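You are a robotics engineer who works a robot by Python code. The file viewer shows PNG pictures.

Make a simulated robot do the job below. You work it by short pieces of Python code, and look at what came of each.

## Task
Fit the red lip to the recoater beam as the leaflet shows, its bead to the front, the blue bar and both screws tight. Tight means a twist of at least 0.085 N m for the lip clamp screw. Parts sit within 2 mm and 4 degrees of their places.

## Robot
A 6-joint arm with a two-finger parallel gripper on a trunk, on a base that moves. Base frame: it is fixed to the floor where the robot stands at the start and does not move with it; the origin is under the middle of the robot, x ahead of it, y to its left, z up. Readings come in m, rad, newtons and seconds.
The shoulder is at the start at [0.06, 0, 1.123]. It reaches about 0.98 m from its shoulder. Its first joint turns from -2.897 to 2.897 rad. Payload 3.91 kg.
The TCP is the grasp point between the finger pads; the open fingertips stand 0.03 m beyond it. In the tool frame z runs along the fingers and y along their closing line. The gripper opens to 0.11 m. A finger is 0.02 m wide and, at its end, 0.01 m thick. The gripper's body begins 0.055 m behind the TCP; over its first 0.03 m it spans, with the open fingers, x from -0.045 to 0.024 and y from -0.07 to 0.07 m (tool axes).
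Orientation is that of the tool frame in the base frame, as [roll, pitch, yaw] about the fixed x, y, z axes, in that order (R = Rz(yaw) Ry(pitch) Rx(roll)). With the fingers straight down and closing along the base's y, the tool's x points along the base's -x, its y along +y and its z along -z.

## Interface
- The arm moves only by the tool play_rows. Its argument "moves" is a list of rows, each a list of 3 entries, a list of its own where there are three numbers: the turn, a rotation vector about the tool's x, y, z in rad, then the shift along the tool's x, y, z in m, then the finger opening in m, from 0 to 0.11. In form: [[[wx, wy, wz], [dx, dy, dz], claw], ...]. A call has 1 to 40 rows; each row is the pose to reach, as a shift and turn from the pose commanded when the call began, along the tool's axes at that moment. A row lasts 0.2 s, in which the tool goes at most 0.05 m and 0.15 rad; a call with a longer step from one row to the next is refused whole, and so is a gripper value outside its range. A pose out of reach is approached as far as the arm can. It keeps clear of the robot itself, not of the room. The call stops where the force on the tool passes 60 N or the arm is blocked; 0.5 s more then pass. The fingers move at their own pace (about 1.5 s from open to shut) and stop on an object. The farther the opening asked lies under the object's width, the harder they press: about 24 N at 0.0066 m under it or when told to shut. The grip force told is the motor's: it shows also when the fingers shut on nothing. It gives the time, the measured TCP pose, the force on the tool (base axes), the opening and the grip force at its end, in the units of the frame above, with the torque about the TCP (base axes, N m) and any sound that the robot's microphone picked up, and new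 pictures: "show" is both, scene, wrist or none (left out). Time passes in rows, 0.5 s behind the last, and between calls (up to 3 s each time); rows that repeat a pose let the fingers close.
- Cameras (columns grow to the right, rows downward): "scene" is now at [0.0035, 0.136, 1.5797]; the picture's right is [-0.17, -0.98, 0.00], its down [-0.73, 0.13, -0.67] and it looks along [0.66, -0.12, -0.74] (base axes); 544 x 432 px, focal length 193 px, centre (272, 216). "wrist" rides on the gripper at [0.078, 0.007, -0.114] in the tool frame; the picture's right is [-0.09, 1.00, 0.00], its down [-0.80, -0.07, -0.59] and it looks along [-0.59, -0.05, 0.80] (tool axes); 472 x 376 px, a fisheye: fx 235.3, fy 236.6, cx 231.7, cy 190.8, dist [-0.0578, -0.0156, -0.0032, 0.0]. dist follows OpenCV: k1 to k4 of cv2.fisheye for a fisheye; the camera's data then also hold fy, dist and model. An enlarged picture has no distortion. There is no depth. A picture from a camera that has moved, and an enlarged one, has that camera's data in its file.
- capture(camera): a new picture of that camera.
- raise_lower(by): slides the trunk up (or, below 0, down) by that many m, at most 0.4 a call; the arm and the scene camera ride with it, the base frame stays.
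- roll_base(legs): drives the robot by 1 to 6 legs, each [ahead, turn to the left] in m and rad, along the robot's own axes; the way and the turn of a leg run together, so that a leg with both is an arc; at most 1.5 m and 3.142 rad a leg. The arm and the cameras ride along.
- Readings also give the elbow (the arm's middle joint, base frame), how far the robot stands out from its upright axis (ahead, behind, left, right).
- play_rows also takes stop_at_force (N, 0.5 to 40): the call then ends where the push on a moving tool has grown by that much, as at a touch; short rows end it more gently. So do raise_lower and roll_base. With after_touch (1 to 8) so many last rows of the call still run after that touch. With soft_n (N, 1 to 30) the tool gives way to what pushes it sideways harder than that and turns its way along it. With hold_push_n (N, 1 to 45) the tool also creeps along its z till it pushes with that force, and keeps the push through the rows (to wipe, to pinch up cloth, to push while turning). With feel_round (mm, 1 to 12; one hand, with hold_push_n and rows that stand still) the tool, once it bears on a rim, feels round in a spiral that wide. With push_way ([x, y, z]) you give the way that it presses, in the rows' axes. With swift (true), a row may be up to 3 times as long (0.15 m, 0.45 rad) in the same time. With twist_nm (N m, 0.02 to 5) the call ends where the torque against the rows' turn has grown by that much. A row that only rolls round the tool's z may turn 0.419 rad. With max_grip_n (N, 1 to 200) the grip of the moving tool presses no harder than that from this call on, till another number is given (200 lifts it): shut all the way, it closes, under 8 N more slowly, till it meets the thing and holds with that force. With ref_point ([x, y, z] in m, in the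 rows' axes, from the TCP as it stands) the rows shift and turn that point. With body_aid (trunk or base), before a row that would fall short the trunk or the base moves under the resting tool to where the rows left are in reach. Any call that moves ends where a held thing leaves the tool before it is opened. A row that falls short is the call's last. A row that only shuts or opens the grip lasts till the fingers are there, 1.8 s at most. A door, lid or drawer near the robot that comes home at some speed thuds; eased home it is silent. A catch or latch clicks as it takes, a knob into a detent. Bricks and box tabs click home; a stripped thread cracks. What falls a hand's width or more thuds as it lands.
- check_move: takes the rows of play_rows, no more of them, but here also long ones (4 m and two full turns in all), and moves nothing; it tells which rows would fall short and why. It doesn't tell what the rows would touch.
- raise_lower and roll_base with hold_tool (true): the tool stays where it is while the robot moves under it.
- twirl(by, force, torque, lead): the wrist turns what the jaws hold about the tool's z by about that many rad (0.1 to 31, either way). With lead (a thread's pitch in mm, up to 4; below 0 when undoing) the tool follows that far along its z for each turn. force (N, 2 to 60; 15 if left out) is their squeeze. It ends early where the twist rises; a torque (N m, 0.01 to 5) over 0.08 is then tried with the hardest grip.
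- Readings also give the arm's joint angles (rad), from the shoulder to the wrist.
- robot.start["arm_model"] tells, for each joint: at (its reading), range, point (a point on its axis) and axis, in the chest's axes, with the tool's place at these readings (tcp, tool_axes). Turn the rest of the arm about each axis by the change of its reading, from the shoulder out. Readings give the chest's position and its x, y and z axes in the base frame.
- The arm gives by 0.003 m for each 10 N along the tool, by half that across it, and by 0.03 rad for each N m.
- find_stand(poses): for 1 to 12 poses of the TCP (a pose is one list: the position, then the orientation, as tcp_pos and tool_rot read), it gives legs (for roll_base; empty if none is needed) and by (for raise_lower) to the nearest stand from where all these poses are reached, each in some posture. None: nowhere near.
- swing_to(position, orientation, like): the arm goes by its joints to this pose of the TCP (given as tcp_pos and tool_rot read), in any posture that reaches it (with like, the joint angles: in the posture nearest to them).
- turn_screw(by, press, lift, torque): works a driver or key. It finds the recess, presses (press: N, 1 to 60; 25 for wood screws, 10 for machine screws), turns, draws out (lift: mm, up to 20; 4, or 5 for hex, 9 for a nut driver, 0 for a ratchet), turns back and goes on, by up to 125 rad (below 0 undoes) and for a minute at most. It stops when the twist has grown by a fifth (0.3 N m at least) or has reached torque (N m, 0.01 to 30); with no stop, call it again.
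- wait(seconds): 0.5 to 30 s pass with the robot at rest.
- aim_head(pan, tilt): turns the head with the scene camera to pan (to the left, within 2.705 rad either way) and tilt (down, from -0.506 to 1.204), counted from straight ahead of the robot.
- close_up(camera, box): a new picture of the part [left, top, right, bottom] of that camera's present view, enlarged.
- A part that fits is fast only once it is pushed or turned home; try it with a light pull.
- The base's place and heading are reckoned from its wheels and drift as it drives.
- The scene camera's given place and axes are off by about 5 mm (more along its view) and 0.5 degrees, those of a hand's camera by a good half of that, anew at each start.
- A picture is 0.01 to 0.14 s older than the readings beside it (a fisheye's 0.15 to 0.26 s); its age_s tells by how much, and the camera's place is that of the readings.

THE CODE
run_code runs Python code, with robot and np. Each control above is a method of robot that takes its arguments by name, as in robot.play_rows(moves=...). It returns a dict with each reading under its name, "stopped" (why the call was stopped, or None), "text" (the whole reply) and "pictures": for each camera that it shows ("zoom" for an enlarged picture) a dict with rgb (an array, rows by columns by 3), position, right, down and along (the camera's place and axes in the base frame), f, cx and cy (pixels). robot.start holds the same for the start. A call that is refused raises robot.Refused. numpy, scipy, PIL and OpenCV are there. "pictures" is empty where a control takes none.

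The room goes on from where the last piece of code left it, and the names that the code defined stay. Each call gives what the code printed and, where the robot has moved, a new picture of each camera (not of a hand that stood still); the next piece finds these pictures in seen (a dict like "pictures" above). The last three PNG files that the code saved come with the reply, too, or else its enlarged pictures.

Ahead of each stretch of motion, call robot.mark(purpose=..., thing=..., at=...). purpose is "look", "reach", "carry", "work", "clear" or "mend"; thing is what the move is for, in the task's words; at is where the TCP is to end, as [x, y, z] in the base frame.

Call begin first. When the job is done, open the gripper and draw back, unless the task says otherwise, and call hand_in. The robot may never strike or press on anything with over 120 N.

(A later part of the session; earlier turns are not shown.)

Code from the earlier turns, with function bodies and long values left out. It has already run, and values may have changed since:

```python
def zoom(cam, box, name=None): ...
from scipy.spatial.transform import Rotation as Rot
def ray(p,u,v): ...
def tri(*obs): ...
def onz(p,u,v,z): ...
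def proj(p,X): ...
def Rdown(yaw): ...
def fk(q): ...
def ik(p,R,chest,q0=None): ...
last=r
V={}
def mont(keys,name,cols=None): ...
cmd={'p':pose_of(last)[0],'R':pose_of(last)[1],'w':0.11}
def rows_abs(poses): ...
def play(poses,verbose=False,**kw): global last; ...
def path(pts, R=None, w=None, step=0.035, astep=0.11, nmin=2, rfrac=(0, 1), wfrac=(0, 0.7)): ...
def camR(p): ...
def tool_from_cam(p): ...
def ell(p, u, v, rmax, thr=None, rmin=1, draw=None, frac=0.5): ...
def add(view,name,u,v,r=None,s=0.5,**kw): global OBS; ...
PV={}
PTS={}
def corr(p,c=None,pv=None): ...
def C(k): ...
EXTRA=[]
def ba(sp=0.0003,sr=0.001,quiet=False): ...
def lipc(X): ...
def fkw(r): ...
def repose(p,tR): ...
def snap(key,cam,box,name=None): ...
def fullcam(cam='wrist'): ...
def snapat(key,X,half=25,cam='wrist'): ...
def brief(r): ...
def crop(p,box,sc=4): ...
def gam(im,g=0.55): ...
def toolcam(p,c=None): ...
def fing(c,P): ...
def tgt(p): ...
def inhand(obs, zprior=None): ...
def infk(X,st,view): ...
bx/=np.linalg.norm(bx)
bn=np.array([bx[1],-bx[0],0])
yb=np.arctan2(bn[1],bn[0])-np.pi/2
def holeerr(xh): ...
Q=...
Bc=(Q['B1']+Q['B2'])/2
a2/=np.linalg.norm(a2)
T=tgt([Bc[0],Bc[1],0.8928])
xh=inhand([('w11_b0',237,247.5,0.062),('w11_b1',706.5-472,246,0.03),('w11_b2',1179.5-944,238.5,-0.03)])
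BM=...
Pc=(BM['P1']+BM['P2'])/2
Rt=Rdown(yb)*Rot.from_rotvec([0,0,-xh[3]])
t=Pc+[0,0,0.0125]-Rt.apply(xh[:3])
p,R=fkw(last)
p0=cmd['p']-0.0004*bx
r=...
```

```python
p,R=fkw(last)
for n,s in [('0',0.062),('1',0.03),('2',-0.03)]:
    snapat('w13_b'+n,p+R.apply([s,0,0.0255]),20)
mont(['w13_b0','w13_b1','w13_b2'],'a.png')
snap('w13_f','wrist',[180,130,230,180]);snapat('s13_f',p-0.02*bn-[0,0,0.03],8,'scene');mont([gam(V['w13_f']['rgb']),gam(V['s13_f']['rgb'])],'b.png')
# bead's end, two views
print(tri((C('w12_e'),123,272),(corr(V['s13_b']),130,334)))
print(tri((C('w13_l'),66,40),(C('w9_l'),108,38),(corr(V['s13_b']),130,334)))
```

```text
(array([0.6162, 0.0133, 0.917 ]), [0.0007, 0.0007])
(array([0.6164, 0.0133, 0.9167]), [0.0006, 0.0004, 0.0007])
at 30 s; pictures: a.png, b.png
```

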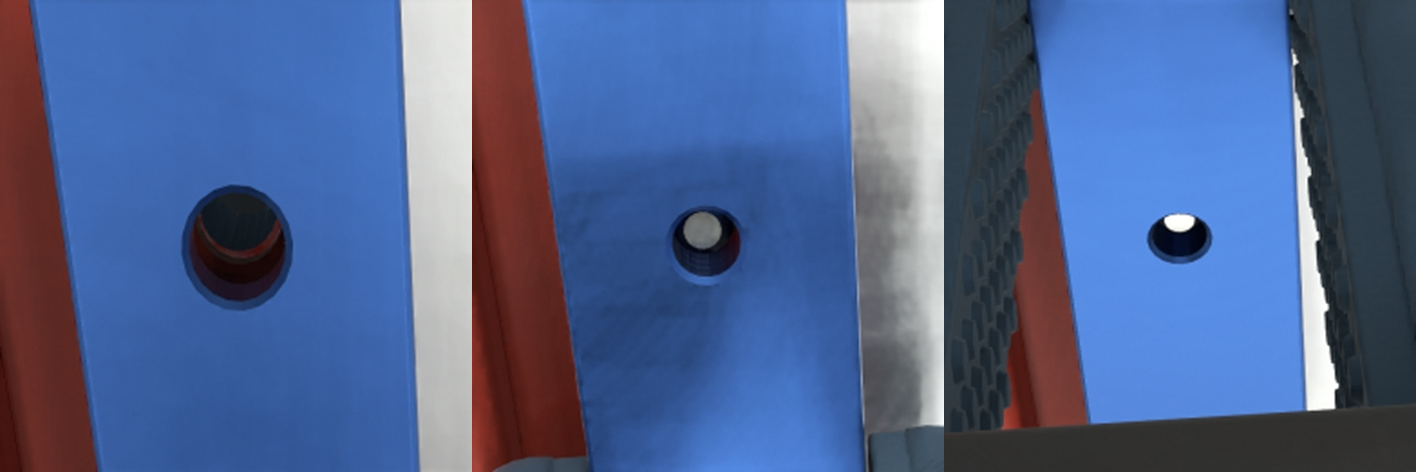

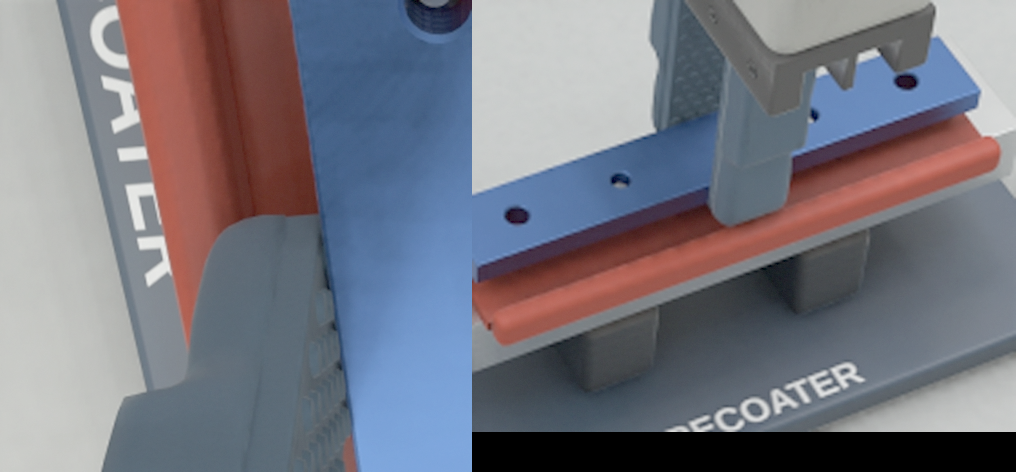

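```python
p0=cmd['p'].copy()
robot.mark(purpose='clear',thing='blue bar',at=list(p0+[0,0,0.025]))
r=play([(p0+[0,0,0.0005],cmd['R'],0.030),(p0+[0,0,0.004],cmd['R'],0.030),(p0+[0,0,0.014],cmd['R'],0.030),(p0+[0,0,0.025],cmd['R'],0.030)])
snap('w14_l','wrist',[150,40,320,230],'a.png')
snapat('s14_b',Pc,20,'scene');mont(['s14_b'],'b.png')
for n,dz in [('H0',0.012),('P1',0),('P2',0),('H3',0.012)]: print(n,snapat('w14_'+n,BM[n]+[0,0,dz],20))
mont(['w14_H0','w14_P1','w14_P2','w14_H3'],'c.png')
```

```text
t 31.3 fk [ 0.6592 -0.0567  0.9774] [-3.1346 -0.0027  1.8207] err mm [-0.5  0.1 -1. ] F [0.3, -0.4, 0.1] M [-0.03, -0.03, 0.01] w 0.0299 g 0.0 stopped None
H0 [241.8277 257.1083]
P1 [239.2411 245.454 ]
P2 [235.6892 235.715 ]
H3 [231.6764 232.4953]
at 31 s; pictures: scene, wrist, a.png, b.png, c.png
```

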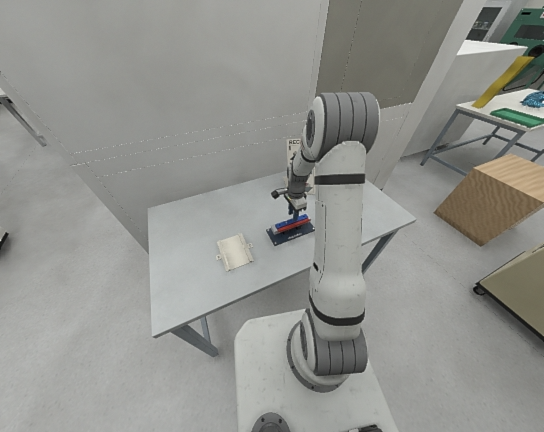

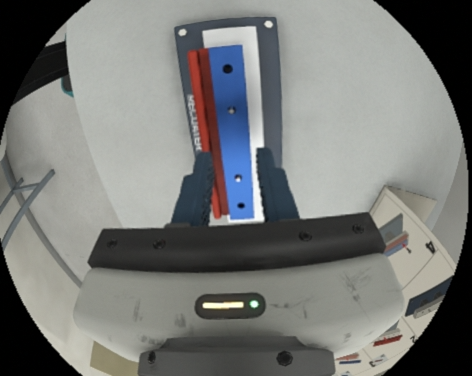

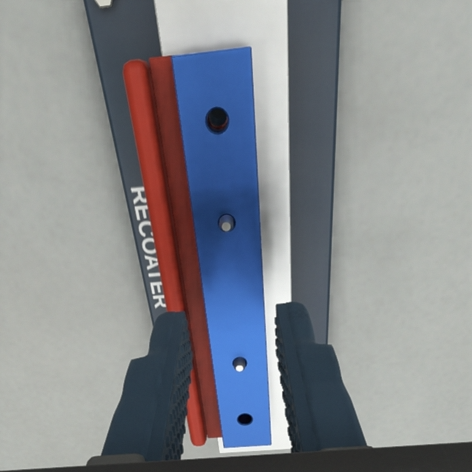

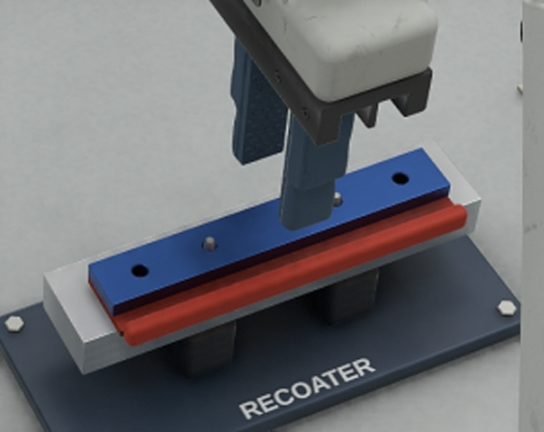

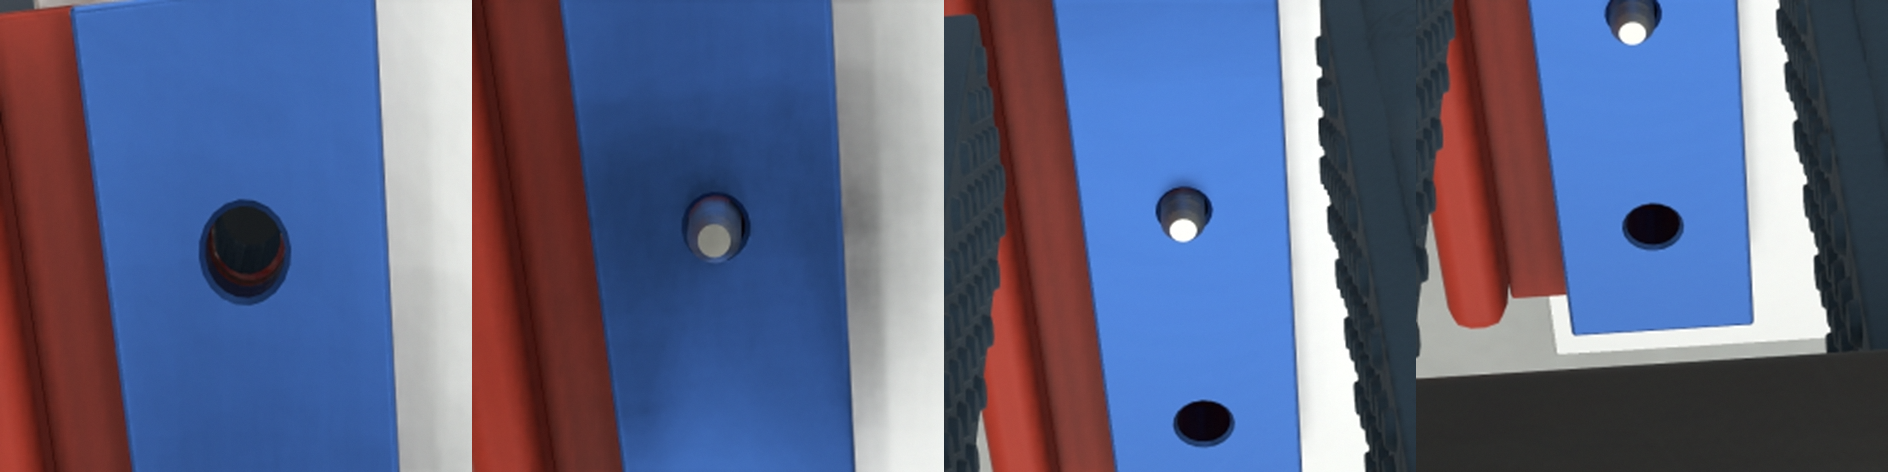

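```python
add('w14_P1','P1',714-472,241,s=1);add('w14_P2','P2',1183-944,230.5,s=1)
add('w14_H0','A0',245,252,s=1);add('w14_H3','A3',1653-1416,227,s=1)
add('s14_b','A0',140,271,r=15,s=0.6);add('s14_b','A3',401,178,r=15,s=0.6)
print('leaflet foot',onz(C('s1_rack') | {} ,0,0,0.85) if False else [onz(corr(fullcam('scene')),*q,0.849) for q in [(290,196),(330,192),(360,188)]])
ba(sp=0.0004,sr=0.0015,quiet=True);print({n:PTS[n] for n in ['A0','A3','H0','H3','P1','S0','S1']})
ys=yb+np.pi/2
t=PTS['S0'].copy();t[2]=0.925
robot.mark(purpose='reach',thing='first lip clamp screw',at=[t[0],t[1],0.898])
play(path([cmd['p']+[0.04,-0.08,0.02],(t[0],t[1],0.99),t],Rdown(ys),0.024,step=0.035))
print(snapat('w15_S0',PTS['S0'],20))
snap('w15_h','wrist',[140,90,300,200])
snapat('s15_h',PTS['S0'],20,'scene')
mont(['w15_S0','w15_h'],'a.png');mont(['s15_h'],'b.png')
```

```text
s14_b A0 (140, 271) [139.4 270.5] [12.2 17.1]
s14_b A3 (401, 178) [400.  178.1] [11.6 16.7]
leaflet foot [array([ 0.9024, -0.1117,  0.849 ]), array([ 0.8976, -0.3497,  0.849 ]), array([ 0.9026, -0.54  ,  0.849 ])]
cost 23.085513158415417 n 70
wrist [-0.0015 -0.003  -0.0012 -0.0016 -0.0056 -0.0022] [0.0004 0.0005 0.0013 0.0023 0.0019 0.0014]
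scene [-0.0004 -0.0046 -0.0037  0.0042  0.0054 -0.0045]
{'A0': array([0.6433, 0.0035, 0.9215]), 'A3': array([ 0.6746, -0.1168,  0.9218]), 'H0': array([0.6433, 0.0035, 0.91  ]), 'H3': array([ 0.6742, -0.1166,  0.9102]), 'P1': array([ 0.6513, -0.0275,  0.9263]), 'S0': array([ 0.7856, -0.2607,  0.8709]), 'S1': array([ 0.7975, -0.3041,  0.8704])}
t 35.7 fk [ 0.7862 -0.2615  0.9241] [-3.1405 -0.0025 -2.8917] err mm [ 0.6 -0.8 -0.9] F [0.1, 0.7, -0.1] M [-0.02, 0.0, 0.0] w 0.0237 g 0.0 stopped None
[235.3554 240.9755]
at 36 s; pictures: scene, wrist, a.png, b.png
```

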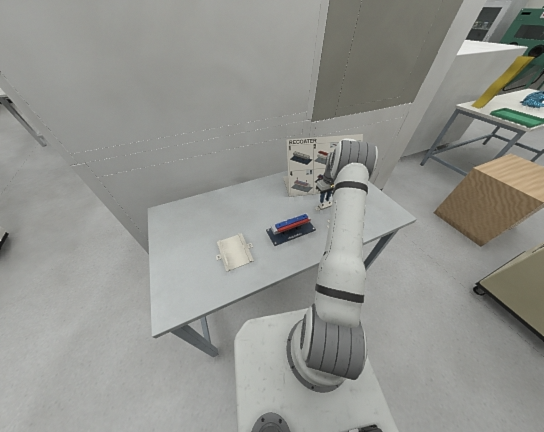

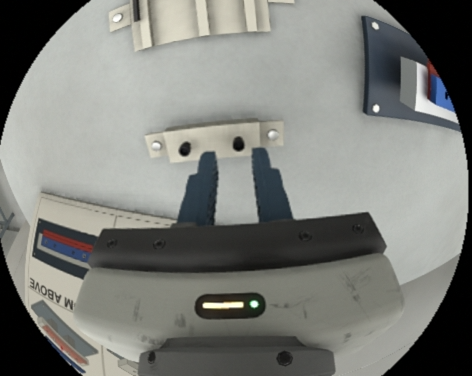

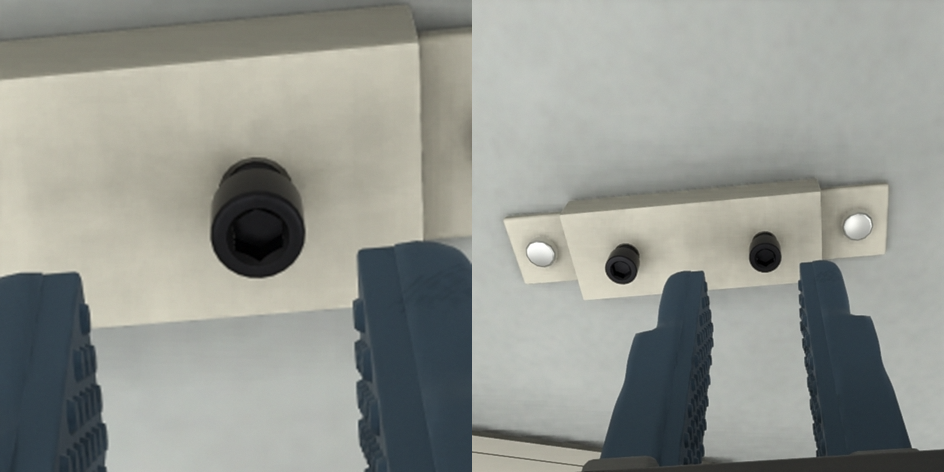

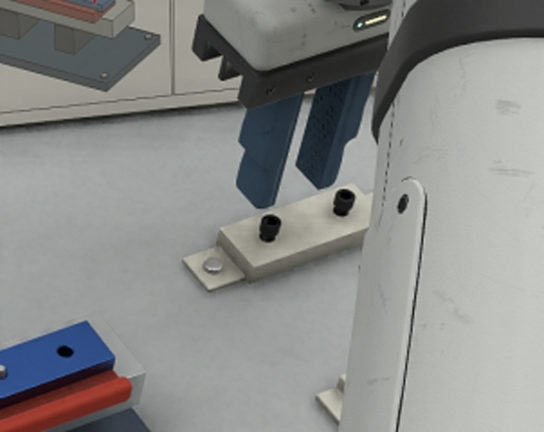

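```python
add('w15_S0','S0',258,235,s=1.2);add('w15_h','S1',150,268.5,s=0.8);add('w15_h','U0',386,226.5,s=0.7);add('w15_h','U1',68,254,s=0.7)
add('s15_h','S0',270.5,221.5,s=1);add('s15_h','S1',344,196,s=1);add('s15_h','U0',213,264.5,s=1);add('s15_h','A3',65,351,r=14,s=0.7)
EXTRA.append(lambda c,P:np.r_[((P['U0']+P['U1']-P['S0']-P['S1'])[:2]/2)/0.0007,(P['S0'][2]-P['S1'][2])/0.0002])
ba(sp=0.0004,sr=0.0015)
c=C('w15_S0');z=PTS['S0'][2]
print('head dia',np.linalg.norm(onz(c,211,237,z)-onz(c,305,233,z)))
print('holder corner',tri((C('w15_S0'),418,42),(C('s15_h'),247,267),(C('w1_scr'),879-544,189)))
for dz in [0,0.006,0.008,0.01,0.012,0.014]:
    print(dz,proj(c,PTS['S0']-[0,0,dz]-0.005*bn),proj(c,PTS['S0']-[0,0,dz]-0.003*bn))
mont([gam(crop(V['w15_S0'],(180,130,340,300),3),0.45),gam(crop(V['s15_h'],(230,170,380,270),5),0.45)],'a.png')
```

```text
s15_h A3 (65, 351) [ 64.6 351.2] [11.  16.6]
cost 31.40876060441145 n 78
wrist [-0.0017 -0.0027 -0.0022 -0.0003 -0.0053 -0.0019] [0.0003 0.0005 0.001  0.0021 0.0017 0.0014]
scene [-0.0004 -0.0026 -0.0044  0.0067  0.0047 -0.0035]
s1 [ 0.     -0.      0.     -0.      0.0001 -0.0004]
s14 [ 0.     -0.     -0.      0.0001  0.0003  0.0001]
s15 [-0.      0.     -0.     -0.0002 -0.      0.0001]
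s2 [ 0.     -0.      0.     -0.0001 -0.0005  0.0002]
w1 [ 0.0011 -0.0001 -0.0005 -0.0004 -0.0008 -0.0008]
w14 [-0.0004  0.      0.0003 -0.0006  0.0006 -0.0007]
w15 [ 0.0001 -0.0005  0.0001 -0.0014 -0.0003 -0.0004]
w2 [ 0.0002  0.0001  0.      0.     -0.0007  0.0001]
w3 [ 0.0003  0.0002  0.0016 -0.0005 -0.0006  0.0003]
w4 [-0.0004  0.     -0.      0.0003  0.0008 -0.0001]
w5 [-0.      0.0003 -0.0003  0.001   0.0004  0.0011]
w7 [ 0.0001 -0.0001  0.     -0.0002 -0.0002 -0.0003]
w9 [-0.0007  0.     -0.0005  0.0006  0.0016 -0.0001]
A0 [0.6431 0.0041 0.9226] [0.0003 0.0005 0.0013]
A3 [ 0.6743 -0.1159  0.9229] [0.0004 0.0005 0.0011]
B0 [0.5404 0.2659 0.8687] [0.0004 0.0006 0.001 ]
B1 [0.5493 0.2352 0.8687] [0.0004 0.0006 0.001 ]
B2 [0.5659 0.1776 0.8688] [0.0004 0.0005 0.001 ]
B3 [0.5748 0.1469 0.8687] [0.0004 0.0005 0.001 ]
H0 [0.6431 0.0041 0.9108] [0.0003 0.0004 0.0009]
H3 [ 0.6739 -0.116   0.9109] [0.0003 0.0004 0.0009]
L0 [0.6137 0.2857 0.8646] [0.0004 0.0006 0.0011]
L1 [0.6228 0.255  0.8647] [0.0004 0.0006 0.0011]
L2 [0.64   0.1975 0.8646] [0.0003 0.0005 0.001 ]
L3 [0.649  0.1669 0.8646] [0.0003 0.0005 0.001 ]
P1 [ 0.651  -0.0269  0.9271] [0.0003 0.0004 0.0009]
P2 [ 0.666 -0.085  0.927] [0.0003 0.0004 0.0009]
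S0 [ 0.7843 -0.2595  0.8718] [0.0007 0.0005 0.0012]
S1 [ 0.795  -0.3019  0.8718] [0.0008 0.0006 0.0012]
T0 [0.5698 0.2846 0.854 ] [0.0005 0.0006 0.0011]
T1 [0.6061 0.1454 0.854 ] [0.0005 0.0006 0.0011]
U0 [ 0.7769 -0.2304  0.8541] [0.0006 0.0005 0.0011]
U1 [ 0.8032 -0.3315  0.8542] [0.0008 0.0006 0.0011]
head dia 0.009697210855191991
holder corner (array([ 0.7676, -0.2443,  0.8576]), [0.0014, 0.001, 0.0012])
0 [254.5215 190.0443] [255.9574 208.247 ]
0.006 [253.6026 165.9021] [255.0067 183.7831]
0.008 [253.3069 158.1347] [254.7008 175.9103]
0.01 [253.0163 150.5011] [254.4001 168.1725]
0.012 [252.7307 142.9981] [254.1045 160.5661]
0.014 [252.4499 135.6223] [253.8139 153.0878]
at 36 s; pictures: a.png
```

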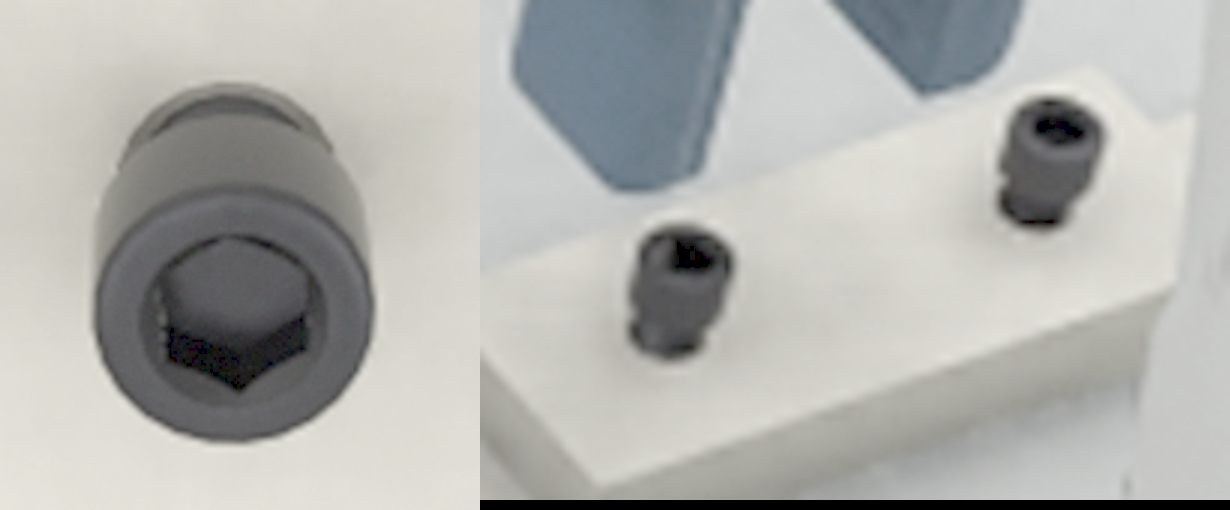

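```python
s0=infk(PTS['S0'],'w15','w15_S0');print(s0)
T=tgt(s0+[0,0,0.026])
play(path([(T[0],T[1],0.91),T],None,0.020,step=0.012))
print(snapat('w16_S0',s0,20))
snap('w16_h','wrist',[130,100,300,210])
snapat('s16_h',PTS['S0'],20,'scene')
mont([gam(V['w16_S0']['rgb'],0.7),'w16_h'],'a.png');mont([gam(crop(V['s16_h'],(190,150,380,300),4),0.6)],'b.png')
p,R=fkw(last)
for z in [0.024,0.026,0.028]: print(z,proj(corr(V['w16_S0']),p+R.apply([0,0,z])))
```

```text
[ 0.7841 -0.2587  0.8717]
t 36.7 fk [ 0.7834 -0.2574  0.898 ] [-3.1411 -0.0033 -2.8935] err mm [-0.1  0.5 -0.6] F [-0.5, 0.3, 0.2] M [0.01, -0.03, 0.0] w 0.02 g 0.0 stopped None
[237.1339 241.8392]
0.024 [251.8914 249.2047]
0.026 [251.7373 238.0248]
0.028 [251.5863 227.0655]
at 37 s; pictures: scene, wrist, a.png, b.png
```

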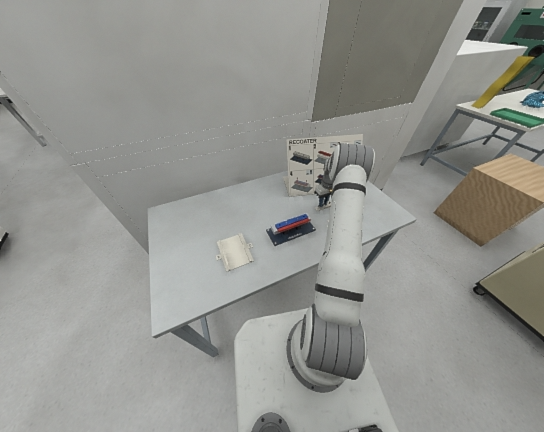

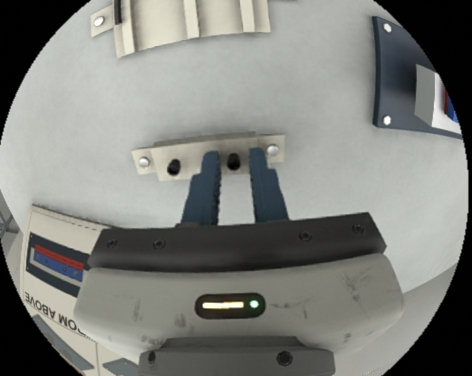

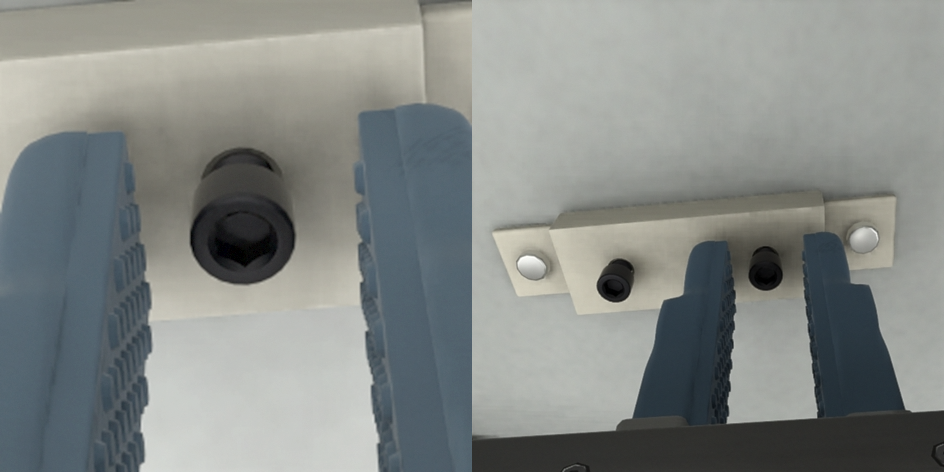

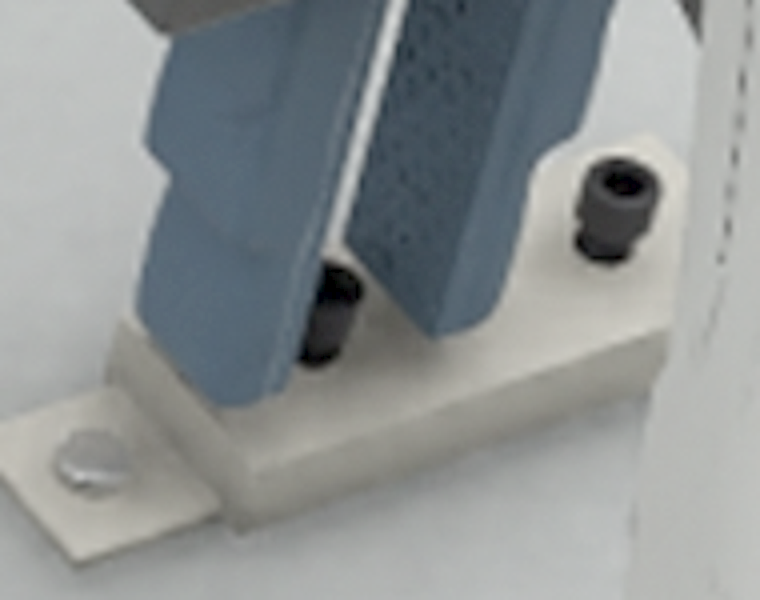

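```python
add('w16_S0','S0',243,240,s=1.2);add('w16_h','S1',613.5-472,286.5,s=0.8);add('w16_h','U0',864-472,239,s=0.7);add('w16_h','U1',532-472,268,s=0.7)
add('s16_h','S1',190+622/4,150+183/4,s=0.7)
ba(sp=0.0004,sr=0.0015,quiet=True);print({n:PTS[n] for n in ['S0','S1','U0','U1','A0','A3']})
p,R=fkw(last)
cs=C('s16_h')
fn=tri((C('w16_S0'),124,132),(cs,190+437/4,150+338/4));print('finger near corner',fn,R.inv().apply(fn[0]-p))
h1=tri((C('w16_h'),141.5,286.5),(cs,190+622/4,150+183/4));print('S1',h1,R.inv().apply(h1[0]-p))
print('S0 in tool',R.inv().apply(infk(PTS['S0'],'w16','w16_S0')-p))
tc=toolcam(V['w16_S0'])
for z in [0.026,0.028,0.03]: print(z,onz(tc,243,240,z),np.linalg.norm(onz(tc,190.5,243,z)-onz(tc,295.5,237,z)))
e=ell(V['w16_S0'],243,230,90,thr=40);print(e)
```

```text
cost 35.21763414883688 n 83
wrist [-0.0017 -0.0026 -0.0025  0.0002 -0.005  -0.0018] [0.0003 0.0005 0.001  0.0021 0.0017 0.0013]
scene [-0.0001 -0.0032 -0.0046  0.0061  0.0041 -0.0033]
{'S0': array([ 0.7839, -0.259 ,  0.8721]), 'S1': array([ 0.7944, -0.3013,  0.8722]), 'U0': array([ 0.7765, -0.2299,  0.8545]), 'U1': array([ 0.8028, -0.3307,  0.8546]), 'A0': array([0.643 , 0.0043, 0.9229]), 'A3': array([ 0.6742, -0.1157,  0.9232])}
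finger near corner (array([ 0.7766, -0.2713,  0.868 ]), [0.0003, 0.0003]) [ 0.0099 -0.0117  0.0301]
S1 (array([ 0.7944, -0.3014,  0.8722]), [0.0001, 0.0001]) [ 0.0001 -0.0453  0.0258]
S0 in tool [-0.0002 -0.0009  0.0261]
0.026 [-0.0001 -0.0008  0.026 ] 0.009665888901456298
0.028 [-0.0013 -0.0009  0.028 ] 0.00980347561793812
0.03 [-0.0025 -0.001   0.03  ] 0.009941062334419942
((245.98106384277344, 215.59283447265625), (113.91014099121094, 142.0289306640625), 11.72439956665039)
at 37 s; pictures: none, as the robot has not moved
```

```python
p0=cmd['p']+cmd['R'].apply([-0.0002,-0.0007,0.0008])
play([(p0,cmd['R'],0.020),(p0,cmd['R'],0.002),(p0,cmd['R'],0.002)])
snap('w17_S0','wrist',[214,143,254,183])
if 0.006<last['gripper_width']<0.012:
    robot.mark(purpose='carry',thing='first lip clamp screw',at=[0.643,0.004,0.958])
    r=play([(p0+[0,0,d],cmd['R'],0.002) for d in [0.002,0.006,0.012,0.022,0.035]])
snap('w18_S0','wrist',[214,133,254,173])
p,R=fkw(last)
snapat('s18_h',p-[0,0,0.035],20,'scene')
mont([gam(V['w17_S0']['rgb'],0.7),gam(V['w18_S0']['rgb'],0.7)],'a.png');mont([gam(crop(V['s18_h'],(190,140,380,290),4),0.6)],'b.png')
```

```text
t 37.8 fk [ 0.7832 -0.2591  0.8969] [-3.1406 -0.0051 -2.8923] err mm [-0.7 -0.5 -0.9] F [-0.2, 0.6, -0.8] M [0.03, -0.03, -0.01] w 0.0085 g 23.9 stopped None
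t 39.2 fk [ 0.7836 -0.2589  0.9325] [-3.1416 -0.0039 -2.8937] err mm [-0.3 -0.4 -0.3] F [0.3, 0.2, -0.7] M [0.0, 0.02, 0.02] w 0.0085 g 23.5 stopped None
at 39 s; pictures: scene, wrist, a.png, b.png
```

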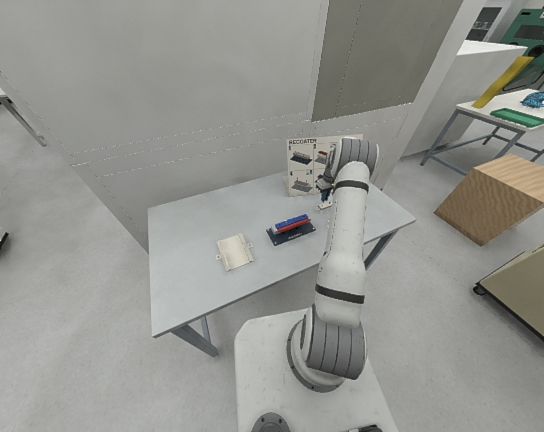

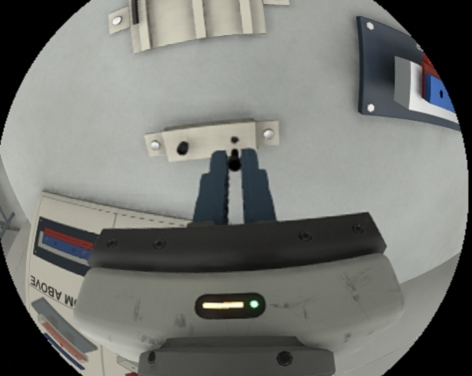

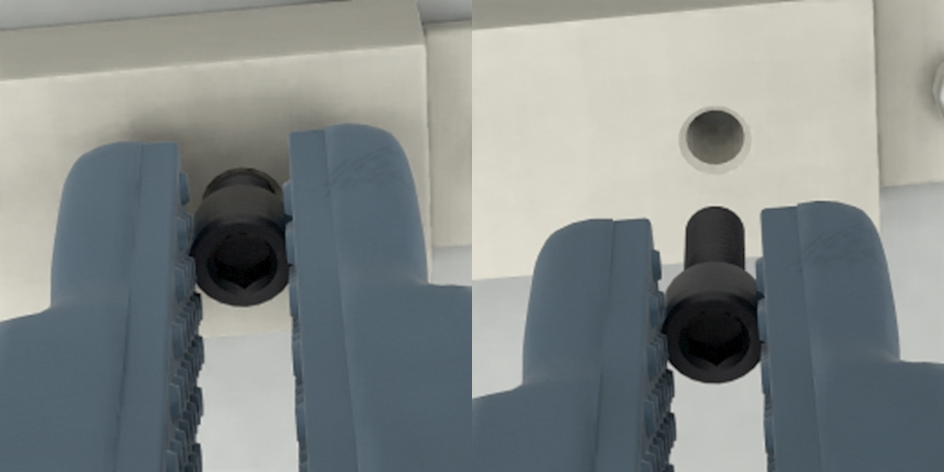

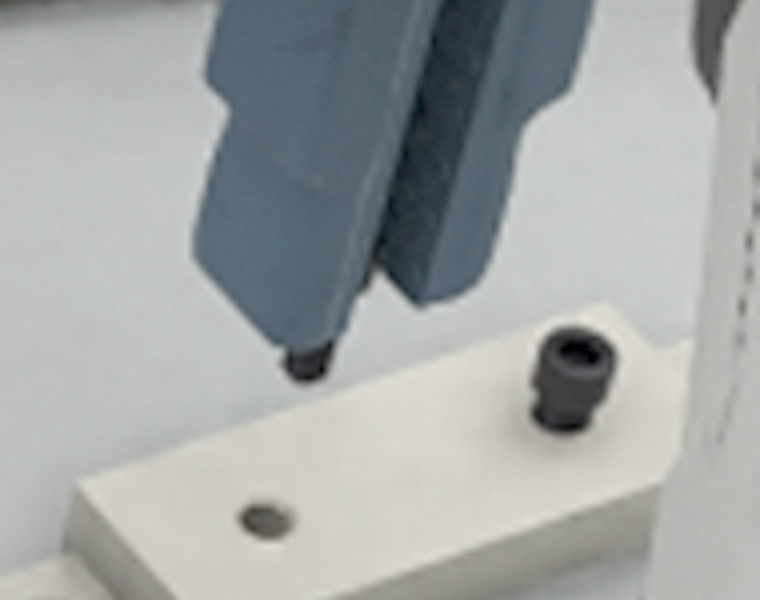

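```python
p,R=fkw(last)
tc=toolcam(V['w18_S0'])
print('head',onz(tc,713.5-472,340.5,0.025))
for z in [0.045,0.047,0.049]: print('tip',onz(tc,242.5,232,z),np.linalg.norm(onz(tc,685.5-472,236,z)-onz(tc,744-472,232,z)))
X=tri((corr(V['w18_S0'],None,PV['w15']),242.5,232),(corr(V['s18_h']),266.5,231.5));print(X,R.inv().apply(infk(X[0],'w15','w18_S0')-p))
tip=np.array([0,0,0.047])
A0=PTS['A0'].copy();A0[2]=0.923
t=A0+[0,0,0.047+0.007]
robot.mark(purpose='carry',thing='first lip clamp screw',at=[t[0],t[1],0.958])
p0=cmd['p'].copy()
play(path([p0+[0,0,0.07],p0+[-0.02,0.03,0.09],t+[0,0,0.05],t],None,0.002,step=0.035))
snap('w19_S0','wrist',[214,133,254,173]);snap('w19_b','wrist',[100,100,280,200])
snapat('s19_h',A0,20,'scene')
mont([gam(V['w19_S0']['rgb'],0.7),'w19_b'],'a.png');mont([gam(crop(V['s19_h'],(190,120,380,270),4),0.7)],'b.png')
print(proj(corr(V['w19_S0']),A0),[proj(corr(V['w19_b']),PTS[n]) for n in ['P1','P2','A3']])
```

```text
head [-0.0005 -0.0003  0.025 ]
tip [ 0.0003 -0.      0.045 ] 0.005890860835084593
tip [-0.0007 -0.0001  0.047 ] 0.005964724587392552
tip [-0.0017 -0.0002  0.049 ] 0.006038588339700511
(array([ 0.7835, -0.2592,  0.887 ]), [0.0001, 0.0001]) [-0.0001 -0.      0.0455]
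t 42.4 fk [0.6432 0.0044 0.9762] [-3.1409 -0.0047 -2.8921] err mm [ 0.2  0.1 -0.8] F [-1.1, -0.5, -0.5] M [0.02, -0.01, -0.02] w 0.0085 g 24.2 stopped None
[242.4408 198.6506] [array([274.7668, 264.9316]), array([111.1727, 278.2603]), array([ 32.4493, 280.4417])]
at 42 s; pictures: scene, wrist, a.png, b.png
```

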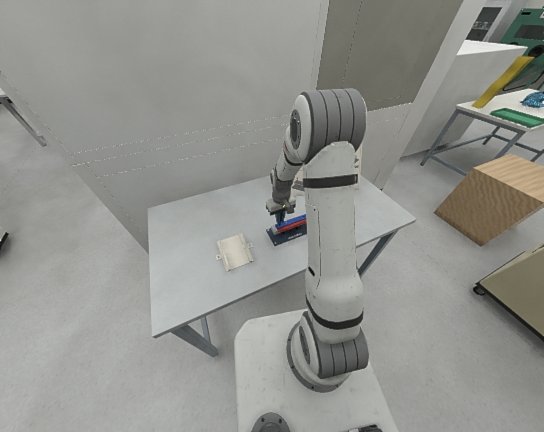

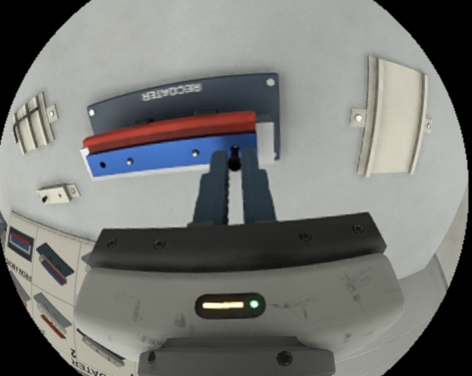

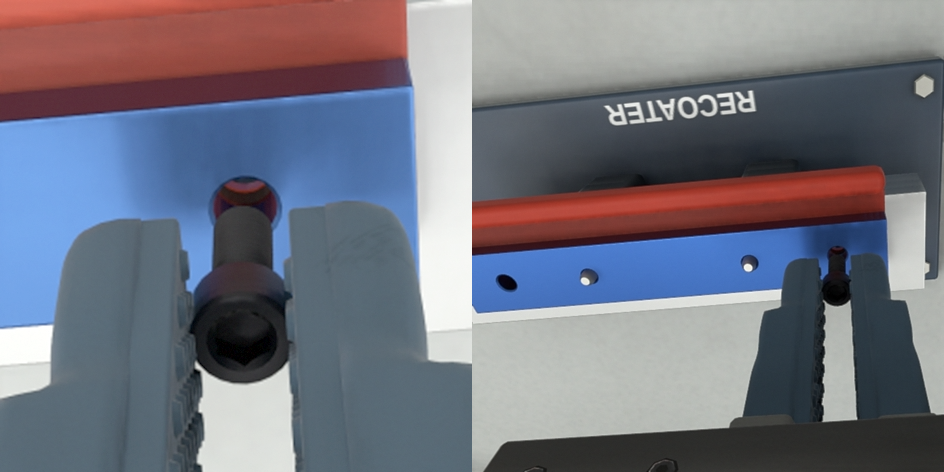

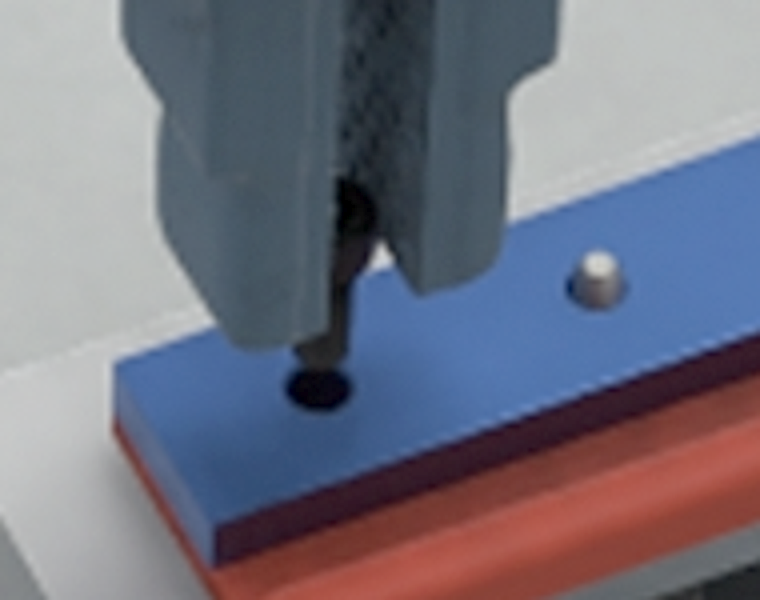

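```python
add('w19_S0','A0',244.5,208.5,s=1.5)
for n in ['P1','P2','A3']: print(snapat('w19_'+n,PTS[n],20))
mont(['w19_P1','w19_P2','w19_A3'],'a.png')
add('w19_b','P1',748-472,267,s=0.7);add('w19_b','P2',586-472,281,s=0.7);add('w19_b','A3',507-472,283,s=0.7)
add('s19_h','A0',190+319/4,120+389/4,s=0.6);add('s19_h','P1',190+600/4,120+262/4,s=0.6)
ba(sp=0.0004,sr=0.0015,quiet=True);print({n:PTS[n] for n in ['S1','A0','A3','H0','H3','P1']},PV['w19'])
p,R=fkw(last)
for n in ['A0','H0']: print(n,R.inv().apply(infk(PTS[n],'w19','w19_S0')-p))
tc=toolcam(V['w19_S0'])
print('head',onz(tc,241.5,340.5,0.025))
for z in [0.045,0.047]: print('tip',onz(tc,242.5,232,z))
print('hole',onz(tc,244.5,208.5,0.053))
X=tri((C('w19_S0'),242.5,232),(C('s19_h'),190+321/4,120+351/4));print(X,R.inv().apply(infk(X[0],'w19','w19_S0')-p))
```

```text
[245.2083 239.5742]
[253.8321 244.5875]
[261.1754 250.0855]
cost 38.42096075851583 n 89
wrist [-0.0015 -0.0024 -0.0034  0.0008 -0.0059 -0.0015] [0.0003 0.0005 0.0008 0.002  0.0016 0.0013]
scene [-0.0012 -0.0039 -0.0052  0.0057  0.0049 -0.0028]
{'S1': array([ 0.7941, -0.3013,  0.8728]), 'A0': array([0.6431, 0.0047, 0.9233]), 'A3': array([ 0.6742, -0.1155,  0.9236]), 'H0': array([0.6432, 0.0046, 0.9115]), 'H3': array([ 0.6738, -0.1155,  0.9116]), 'P1': array([ 0.651 , -0.0264,  0.9278])} [-0.0005 -0.0001  0.0001 -0.0004  0.0008 -0.0003]
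A0 [-0.0009  0.0003  0.0529]
H0 [-0.001   0.0003  0.0647]
head [-0.0005 -0.0002  0.025 ]
tip [0.0003 0.     0.045 ]
tip [-0.0007 -0.      0.047 ]
hole [-0.001   0.0002  0.053 ]
(array([0.6435, 0.0045, 0.9287]), [0.0002, 0.0002]) [-0.0011  0.      0.0476]
at 42 s; pictures: a.png
```

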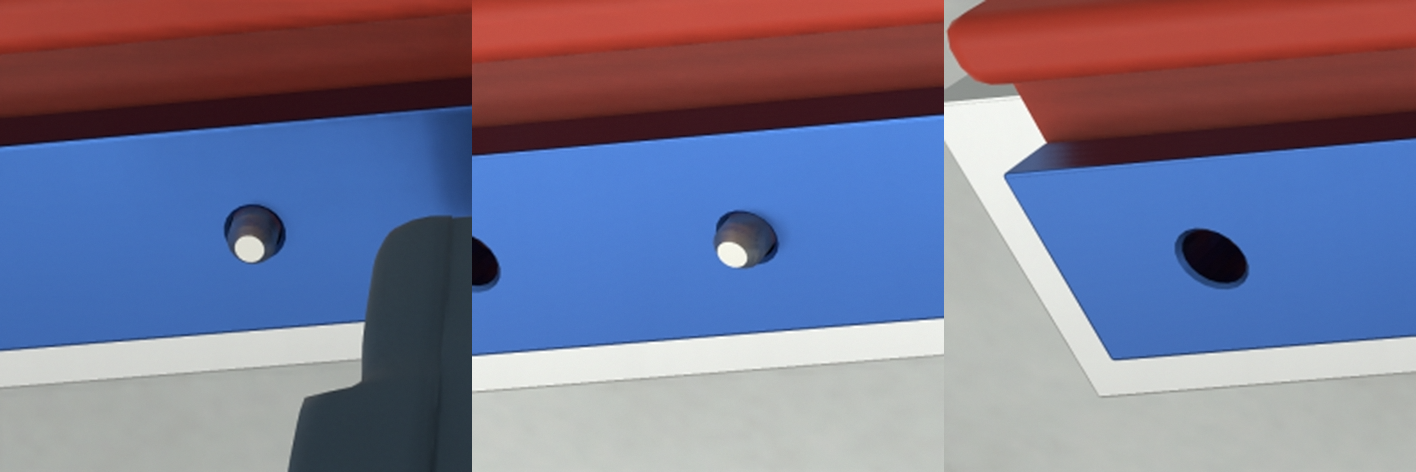

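```python
p0=cmd['p']+cmd['R'].apply([-0.0004,0.0002,0])
r=play([(p0-[0,0,d],cmd['R'],0.002) for d in [0.002,0.004,0.0055,0.007,0.009,0.011,0.013,0.015,0.0165,0.018,0.019,0.020,0.021,0.022]],stop_at_force=4)
brief(r)
snap('w20_S0','wrist',[214,133,254,173])
snapat('s20_h',A0,20,'scene')
mont([gam(V['w20_S0']['rgb'],0.7),gam(crop(V['s20_h'],(190,130,380,280),3),0.7)],'a.png')
p,R=fkw(last);print('tip z',p[2]-0.0468)
```

```text
t: 45.3
tcp_pos: [0.642, 0.0042, 0.9582]
tool_rot: [-3.141, -0.005, -2.892]
ft_force: [-0.6, -0.5, -0.3]
moment: [0.02, 0.02, -0.03]
gripper_width: 0.0084
grip_force: 24.1
joint angles: [-0.01, 0.534, 0.0, 2.012, -0.003, 0.6, -0.237]
elbow: [0.4049, 0.0015, 1.4483]
joints allow a turn about the tool's z of: [3.142, -2.793]
trunk travel left (down, up): [-0.548, 0.062]
robot x, y, heading: [0.1057, -0.0002, 0.001]
stands out: [0.582, 0.26, 0.263, 0.263]
chest position: [0.1089, -0.0002, 1.1227]
chest axes: [[1.0, 0.0002, 0.0], [-0.0002, 1.0, 0.0], [0.0, 0.0, 1.0]]
head pan, tilt: [-0.173, 0.84]
stopped in row 12: the force on the tool changed by as much as was asked; the commanded pose now lies on the row's line, as far along as the tool got
t 45.3 fk [0.6429 0.0044 0.9579] [-3.141  -0.0045 -2.892 ] err mm [0. 0. 0.] F [-0.6, -0.5, -0.3] M [0.02, 0.02, -0.03] w 0.0084 g 24.1 stopped stopped in row 12: the force on the tool changed by as much as was asked; the commanded pose now lies on the row's line, as far along as the tool got
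tip z 0.9110650436259943
at 45 s; pictures: scene, wrist, a.png
```

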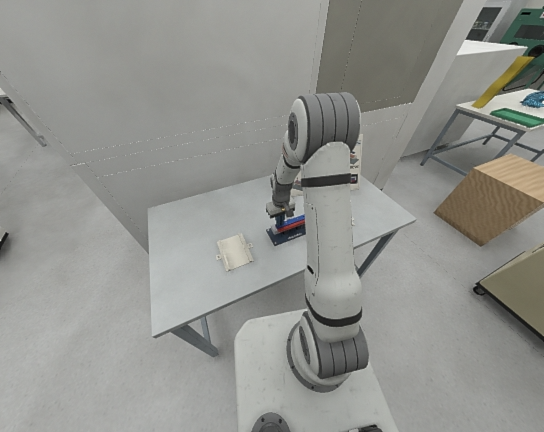

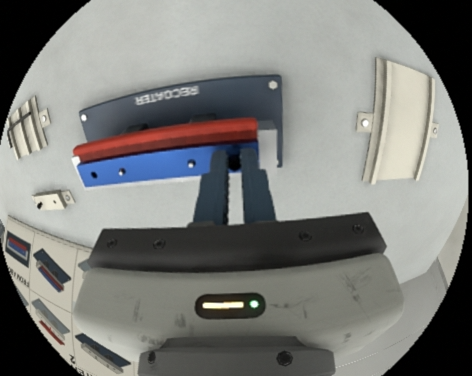

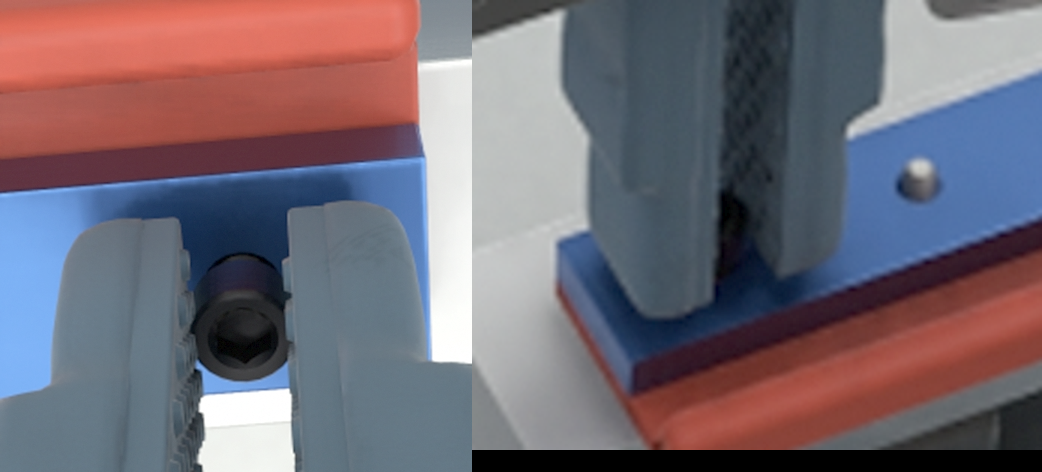

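```python
robot.mark(purpose='work',thing='first lip clamp screw',at=[0.643,0.0044,0.9545])
def tw(**kw):
    global last
    r=robot.twirl(**kw);last=r;cmd['p'],cmd['R']=fkw(r);cmd['w']=r['gripper_width'];print(r['text']);brief(r);return r
r=tw(by=12.6,force=15,torque=0.13,lead=1.0)
snap('w21_S0','wrist',[214,133,254,173])
snapat('s21_h',A0,20,'scene')
mont([gam(V['w21_S0']['rgb'],0.6),gam(crop(V['s21_h'],(190,130,380,280),3),0.7)],'a.png')
```

```text
t: 73.9
tcp_pos: [0.6421, 0.004, 0.9558]
tool_rot: [-3.138, 0.001, -2.936]
ft_force: [-0.8, -0.4, -0.1]
mean force: [-0.46, -0.06, 0.23]
moment: [0.02, -0.01, 0.0]
gripper_width: 0.0155
grip_force: 0.1
joint angles: [-0.01, 0.536, 0.0, 2.018, -0.003, 0.586, -0.192]
elbow: [0.4049, 0.0015, 1.4483]
trunk travel left (down, up): [-0.548, 0.062]
robot x, y, heading: [0.1057, -0.0002, 0.001]
stands out: [0.581, 0.26, 0.263, 0.263]
chest position: [0.109, -0.0002, 1.1227]
chest axes: [[1.0, 0.0002, -0.0001], [-0.0002, 1.0, 0.0], [0.0001, 0.0, 1.0]]
head pan, tilt: [-0.173, 0.84]
fingers rolled: 12.601
strokes: 6
t 73.9 fk [0.6426 0.0044 0.9554] [-3.1397  0.0013 -2.937 ] err mm [0. 0. 0.] F [-0.8, -0.4, -0.1] M [0.02, -0.01, 0.0] w 0.0155 g 0.1 stopped None
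at 74 s; pictures: scene, wrist, a.png
```

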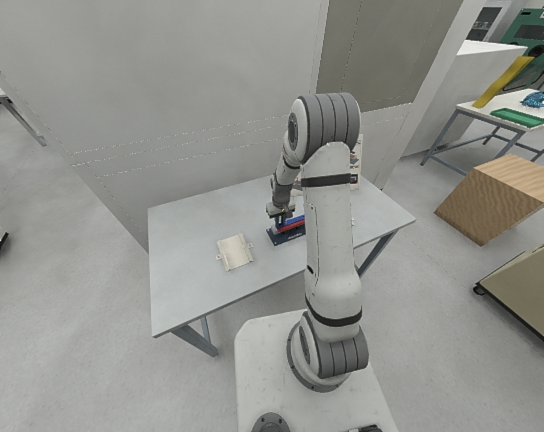

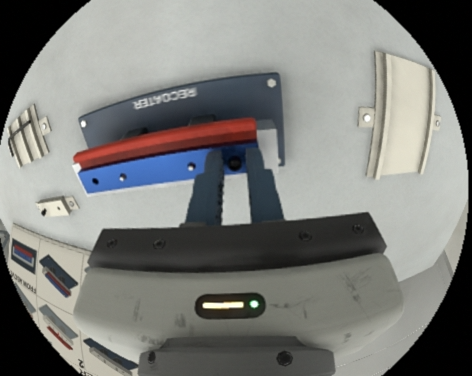

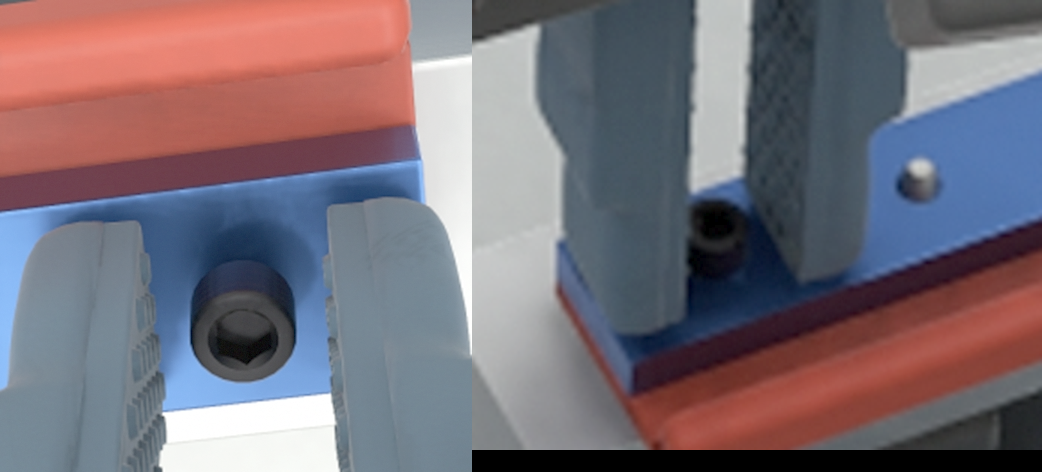

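```python
zb=0.9233
c=C('w19_S0');dA0=onz(c,244.5,208.5,zb)-onz(c,413,87,zb);print(dA0@bx,dA0@bn)
def head_h(k,head,corner,dA):
    c=corr(V[k]);A=onz(c,*corner,zb)+dA;o,d=ray(c,*head)
    s=((A-o)[:2]@d[:2])/(d[:2]@d[:2]);X=o+s*d
    print(k,'head top over bar mm',round((X[2]-zb)*1000,2),'miss',np.round((X-A)[:2]*1000,2),'in tool',V[k]['R'].inv().apply(X-V[k]['tcp']))
head_h('w20_S0',(242.5,338),(425,157),dA0);head_h('w21_S0',(243.5,337),(422,160),dA0)
c=corr(V['s21_h'],None,PV['s19']);o,d=ray(c,190+(718-472)/3,130+221/3);A=onz(C('s19_h'),190+319/4,120+389/4,zb);s=((A-o)[:2]@d[:2])/(d[:2]@d[:2]);print((o+s*d-A)*1000)
```

```text
-0.017948715727716395 0.011815346734617677
w20_S0 head top over bar mm 9.89 miss [-0.02  0.12] in tool [-0.     -0.0001  0.0247]
w21_S0 head top over bar mm 7.4 miss [-0.02  0.15] in tool [ 0.     -0.      0.0247]
[-0.159  -0.6355  8.8185]
at 74 s; pictures: none, as the robot has not moved
```

```python
s1=infk(PTS['S1'],'w16','w16_S0');print(s1)
t=s1+[0.0003,0.0002,0.0262]
p0=cmd['p'].copy()
robot.mark(purpose='reach',thing='second lip clamp screw',at=list(t))
rows=path([p0+[0,0,0.06],p0+[0.02,-0.04,0.06],(t[0],t[1],1.0),(t[0],t[1],0.96),t+[0,0,0.012]],Rdown(ys),0.020,step=0.035)
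rows+=[(t+[0,0,d],Rdown(ys),0.020) for d in [0.004,0.0]]
play(rows)
snap('w22_S','wrist',[214,133,254,173])
tc=toolcam(V['w22_S']);p,R=fkw(last);print(R.inv().apply(s1-p),proj(corr(V['w22_S']),s1),proj(tc,[0,0,0.0255]))
mont([gam(V['w22_S']['rgb'],0.6)],'a.png')
```

```text
[ 0.7939 -0.3006  0.8725]
t 77.9 fk [ 0.796  -0.2991  0.8983] [ 3.1412 -0.0003 -2.8904] err mm [ 1.8  1.4 -0.4] F [0.2, -0.9, 0.2] M [0.02, 0.0, -0.03] w 0.0195 g 0.1 stopped None
[ 0.0024 -0.001   0.0258] [230.7107 309.0943] [243.6879 333.0323]
at 78 s; pictures: scene, wrist, a.png
```

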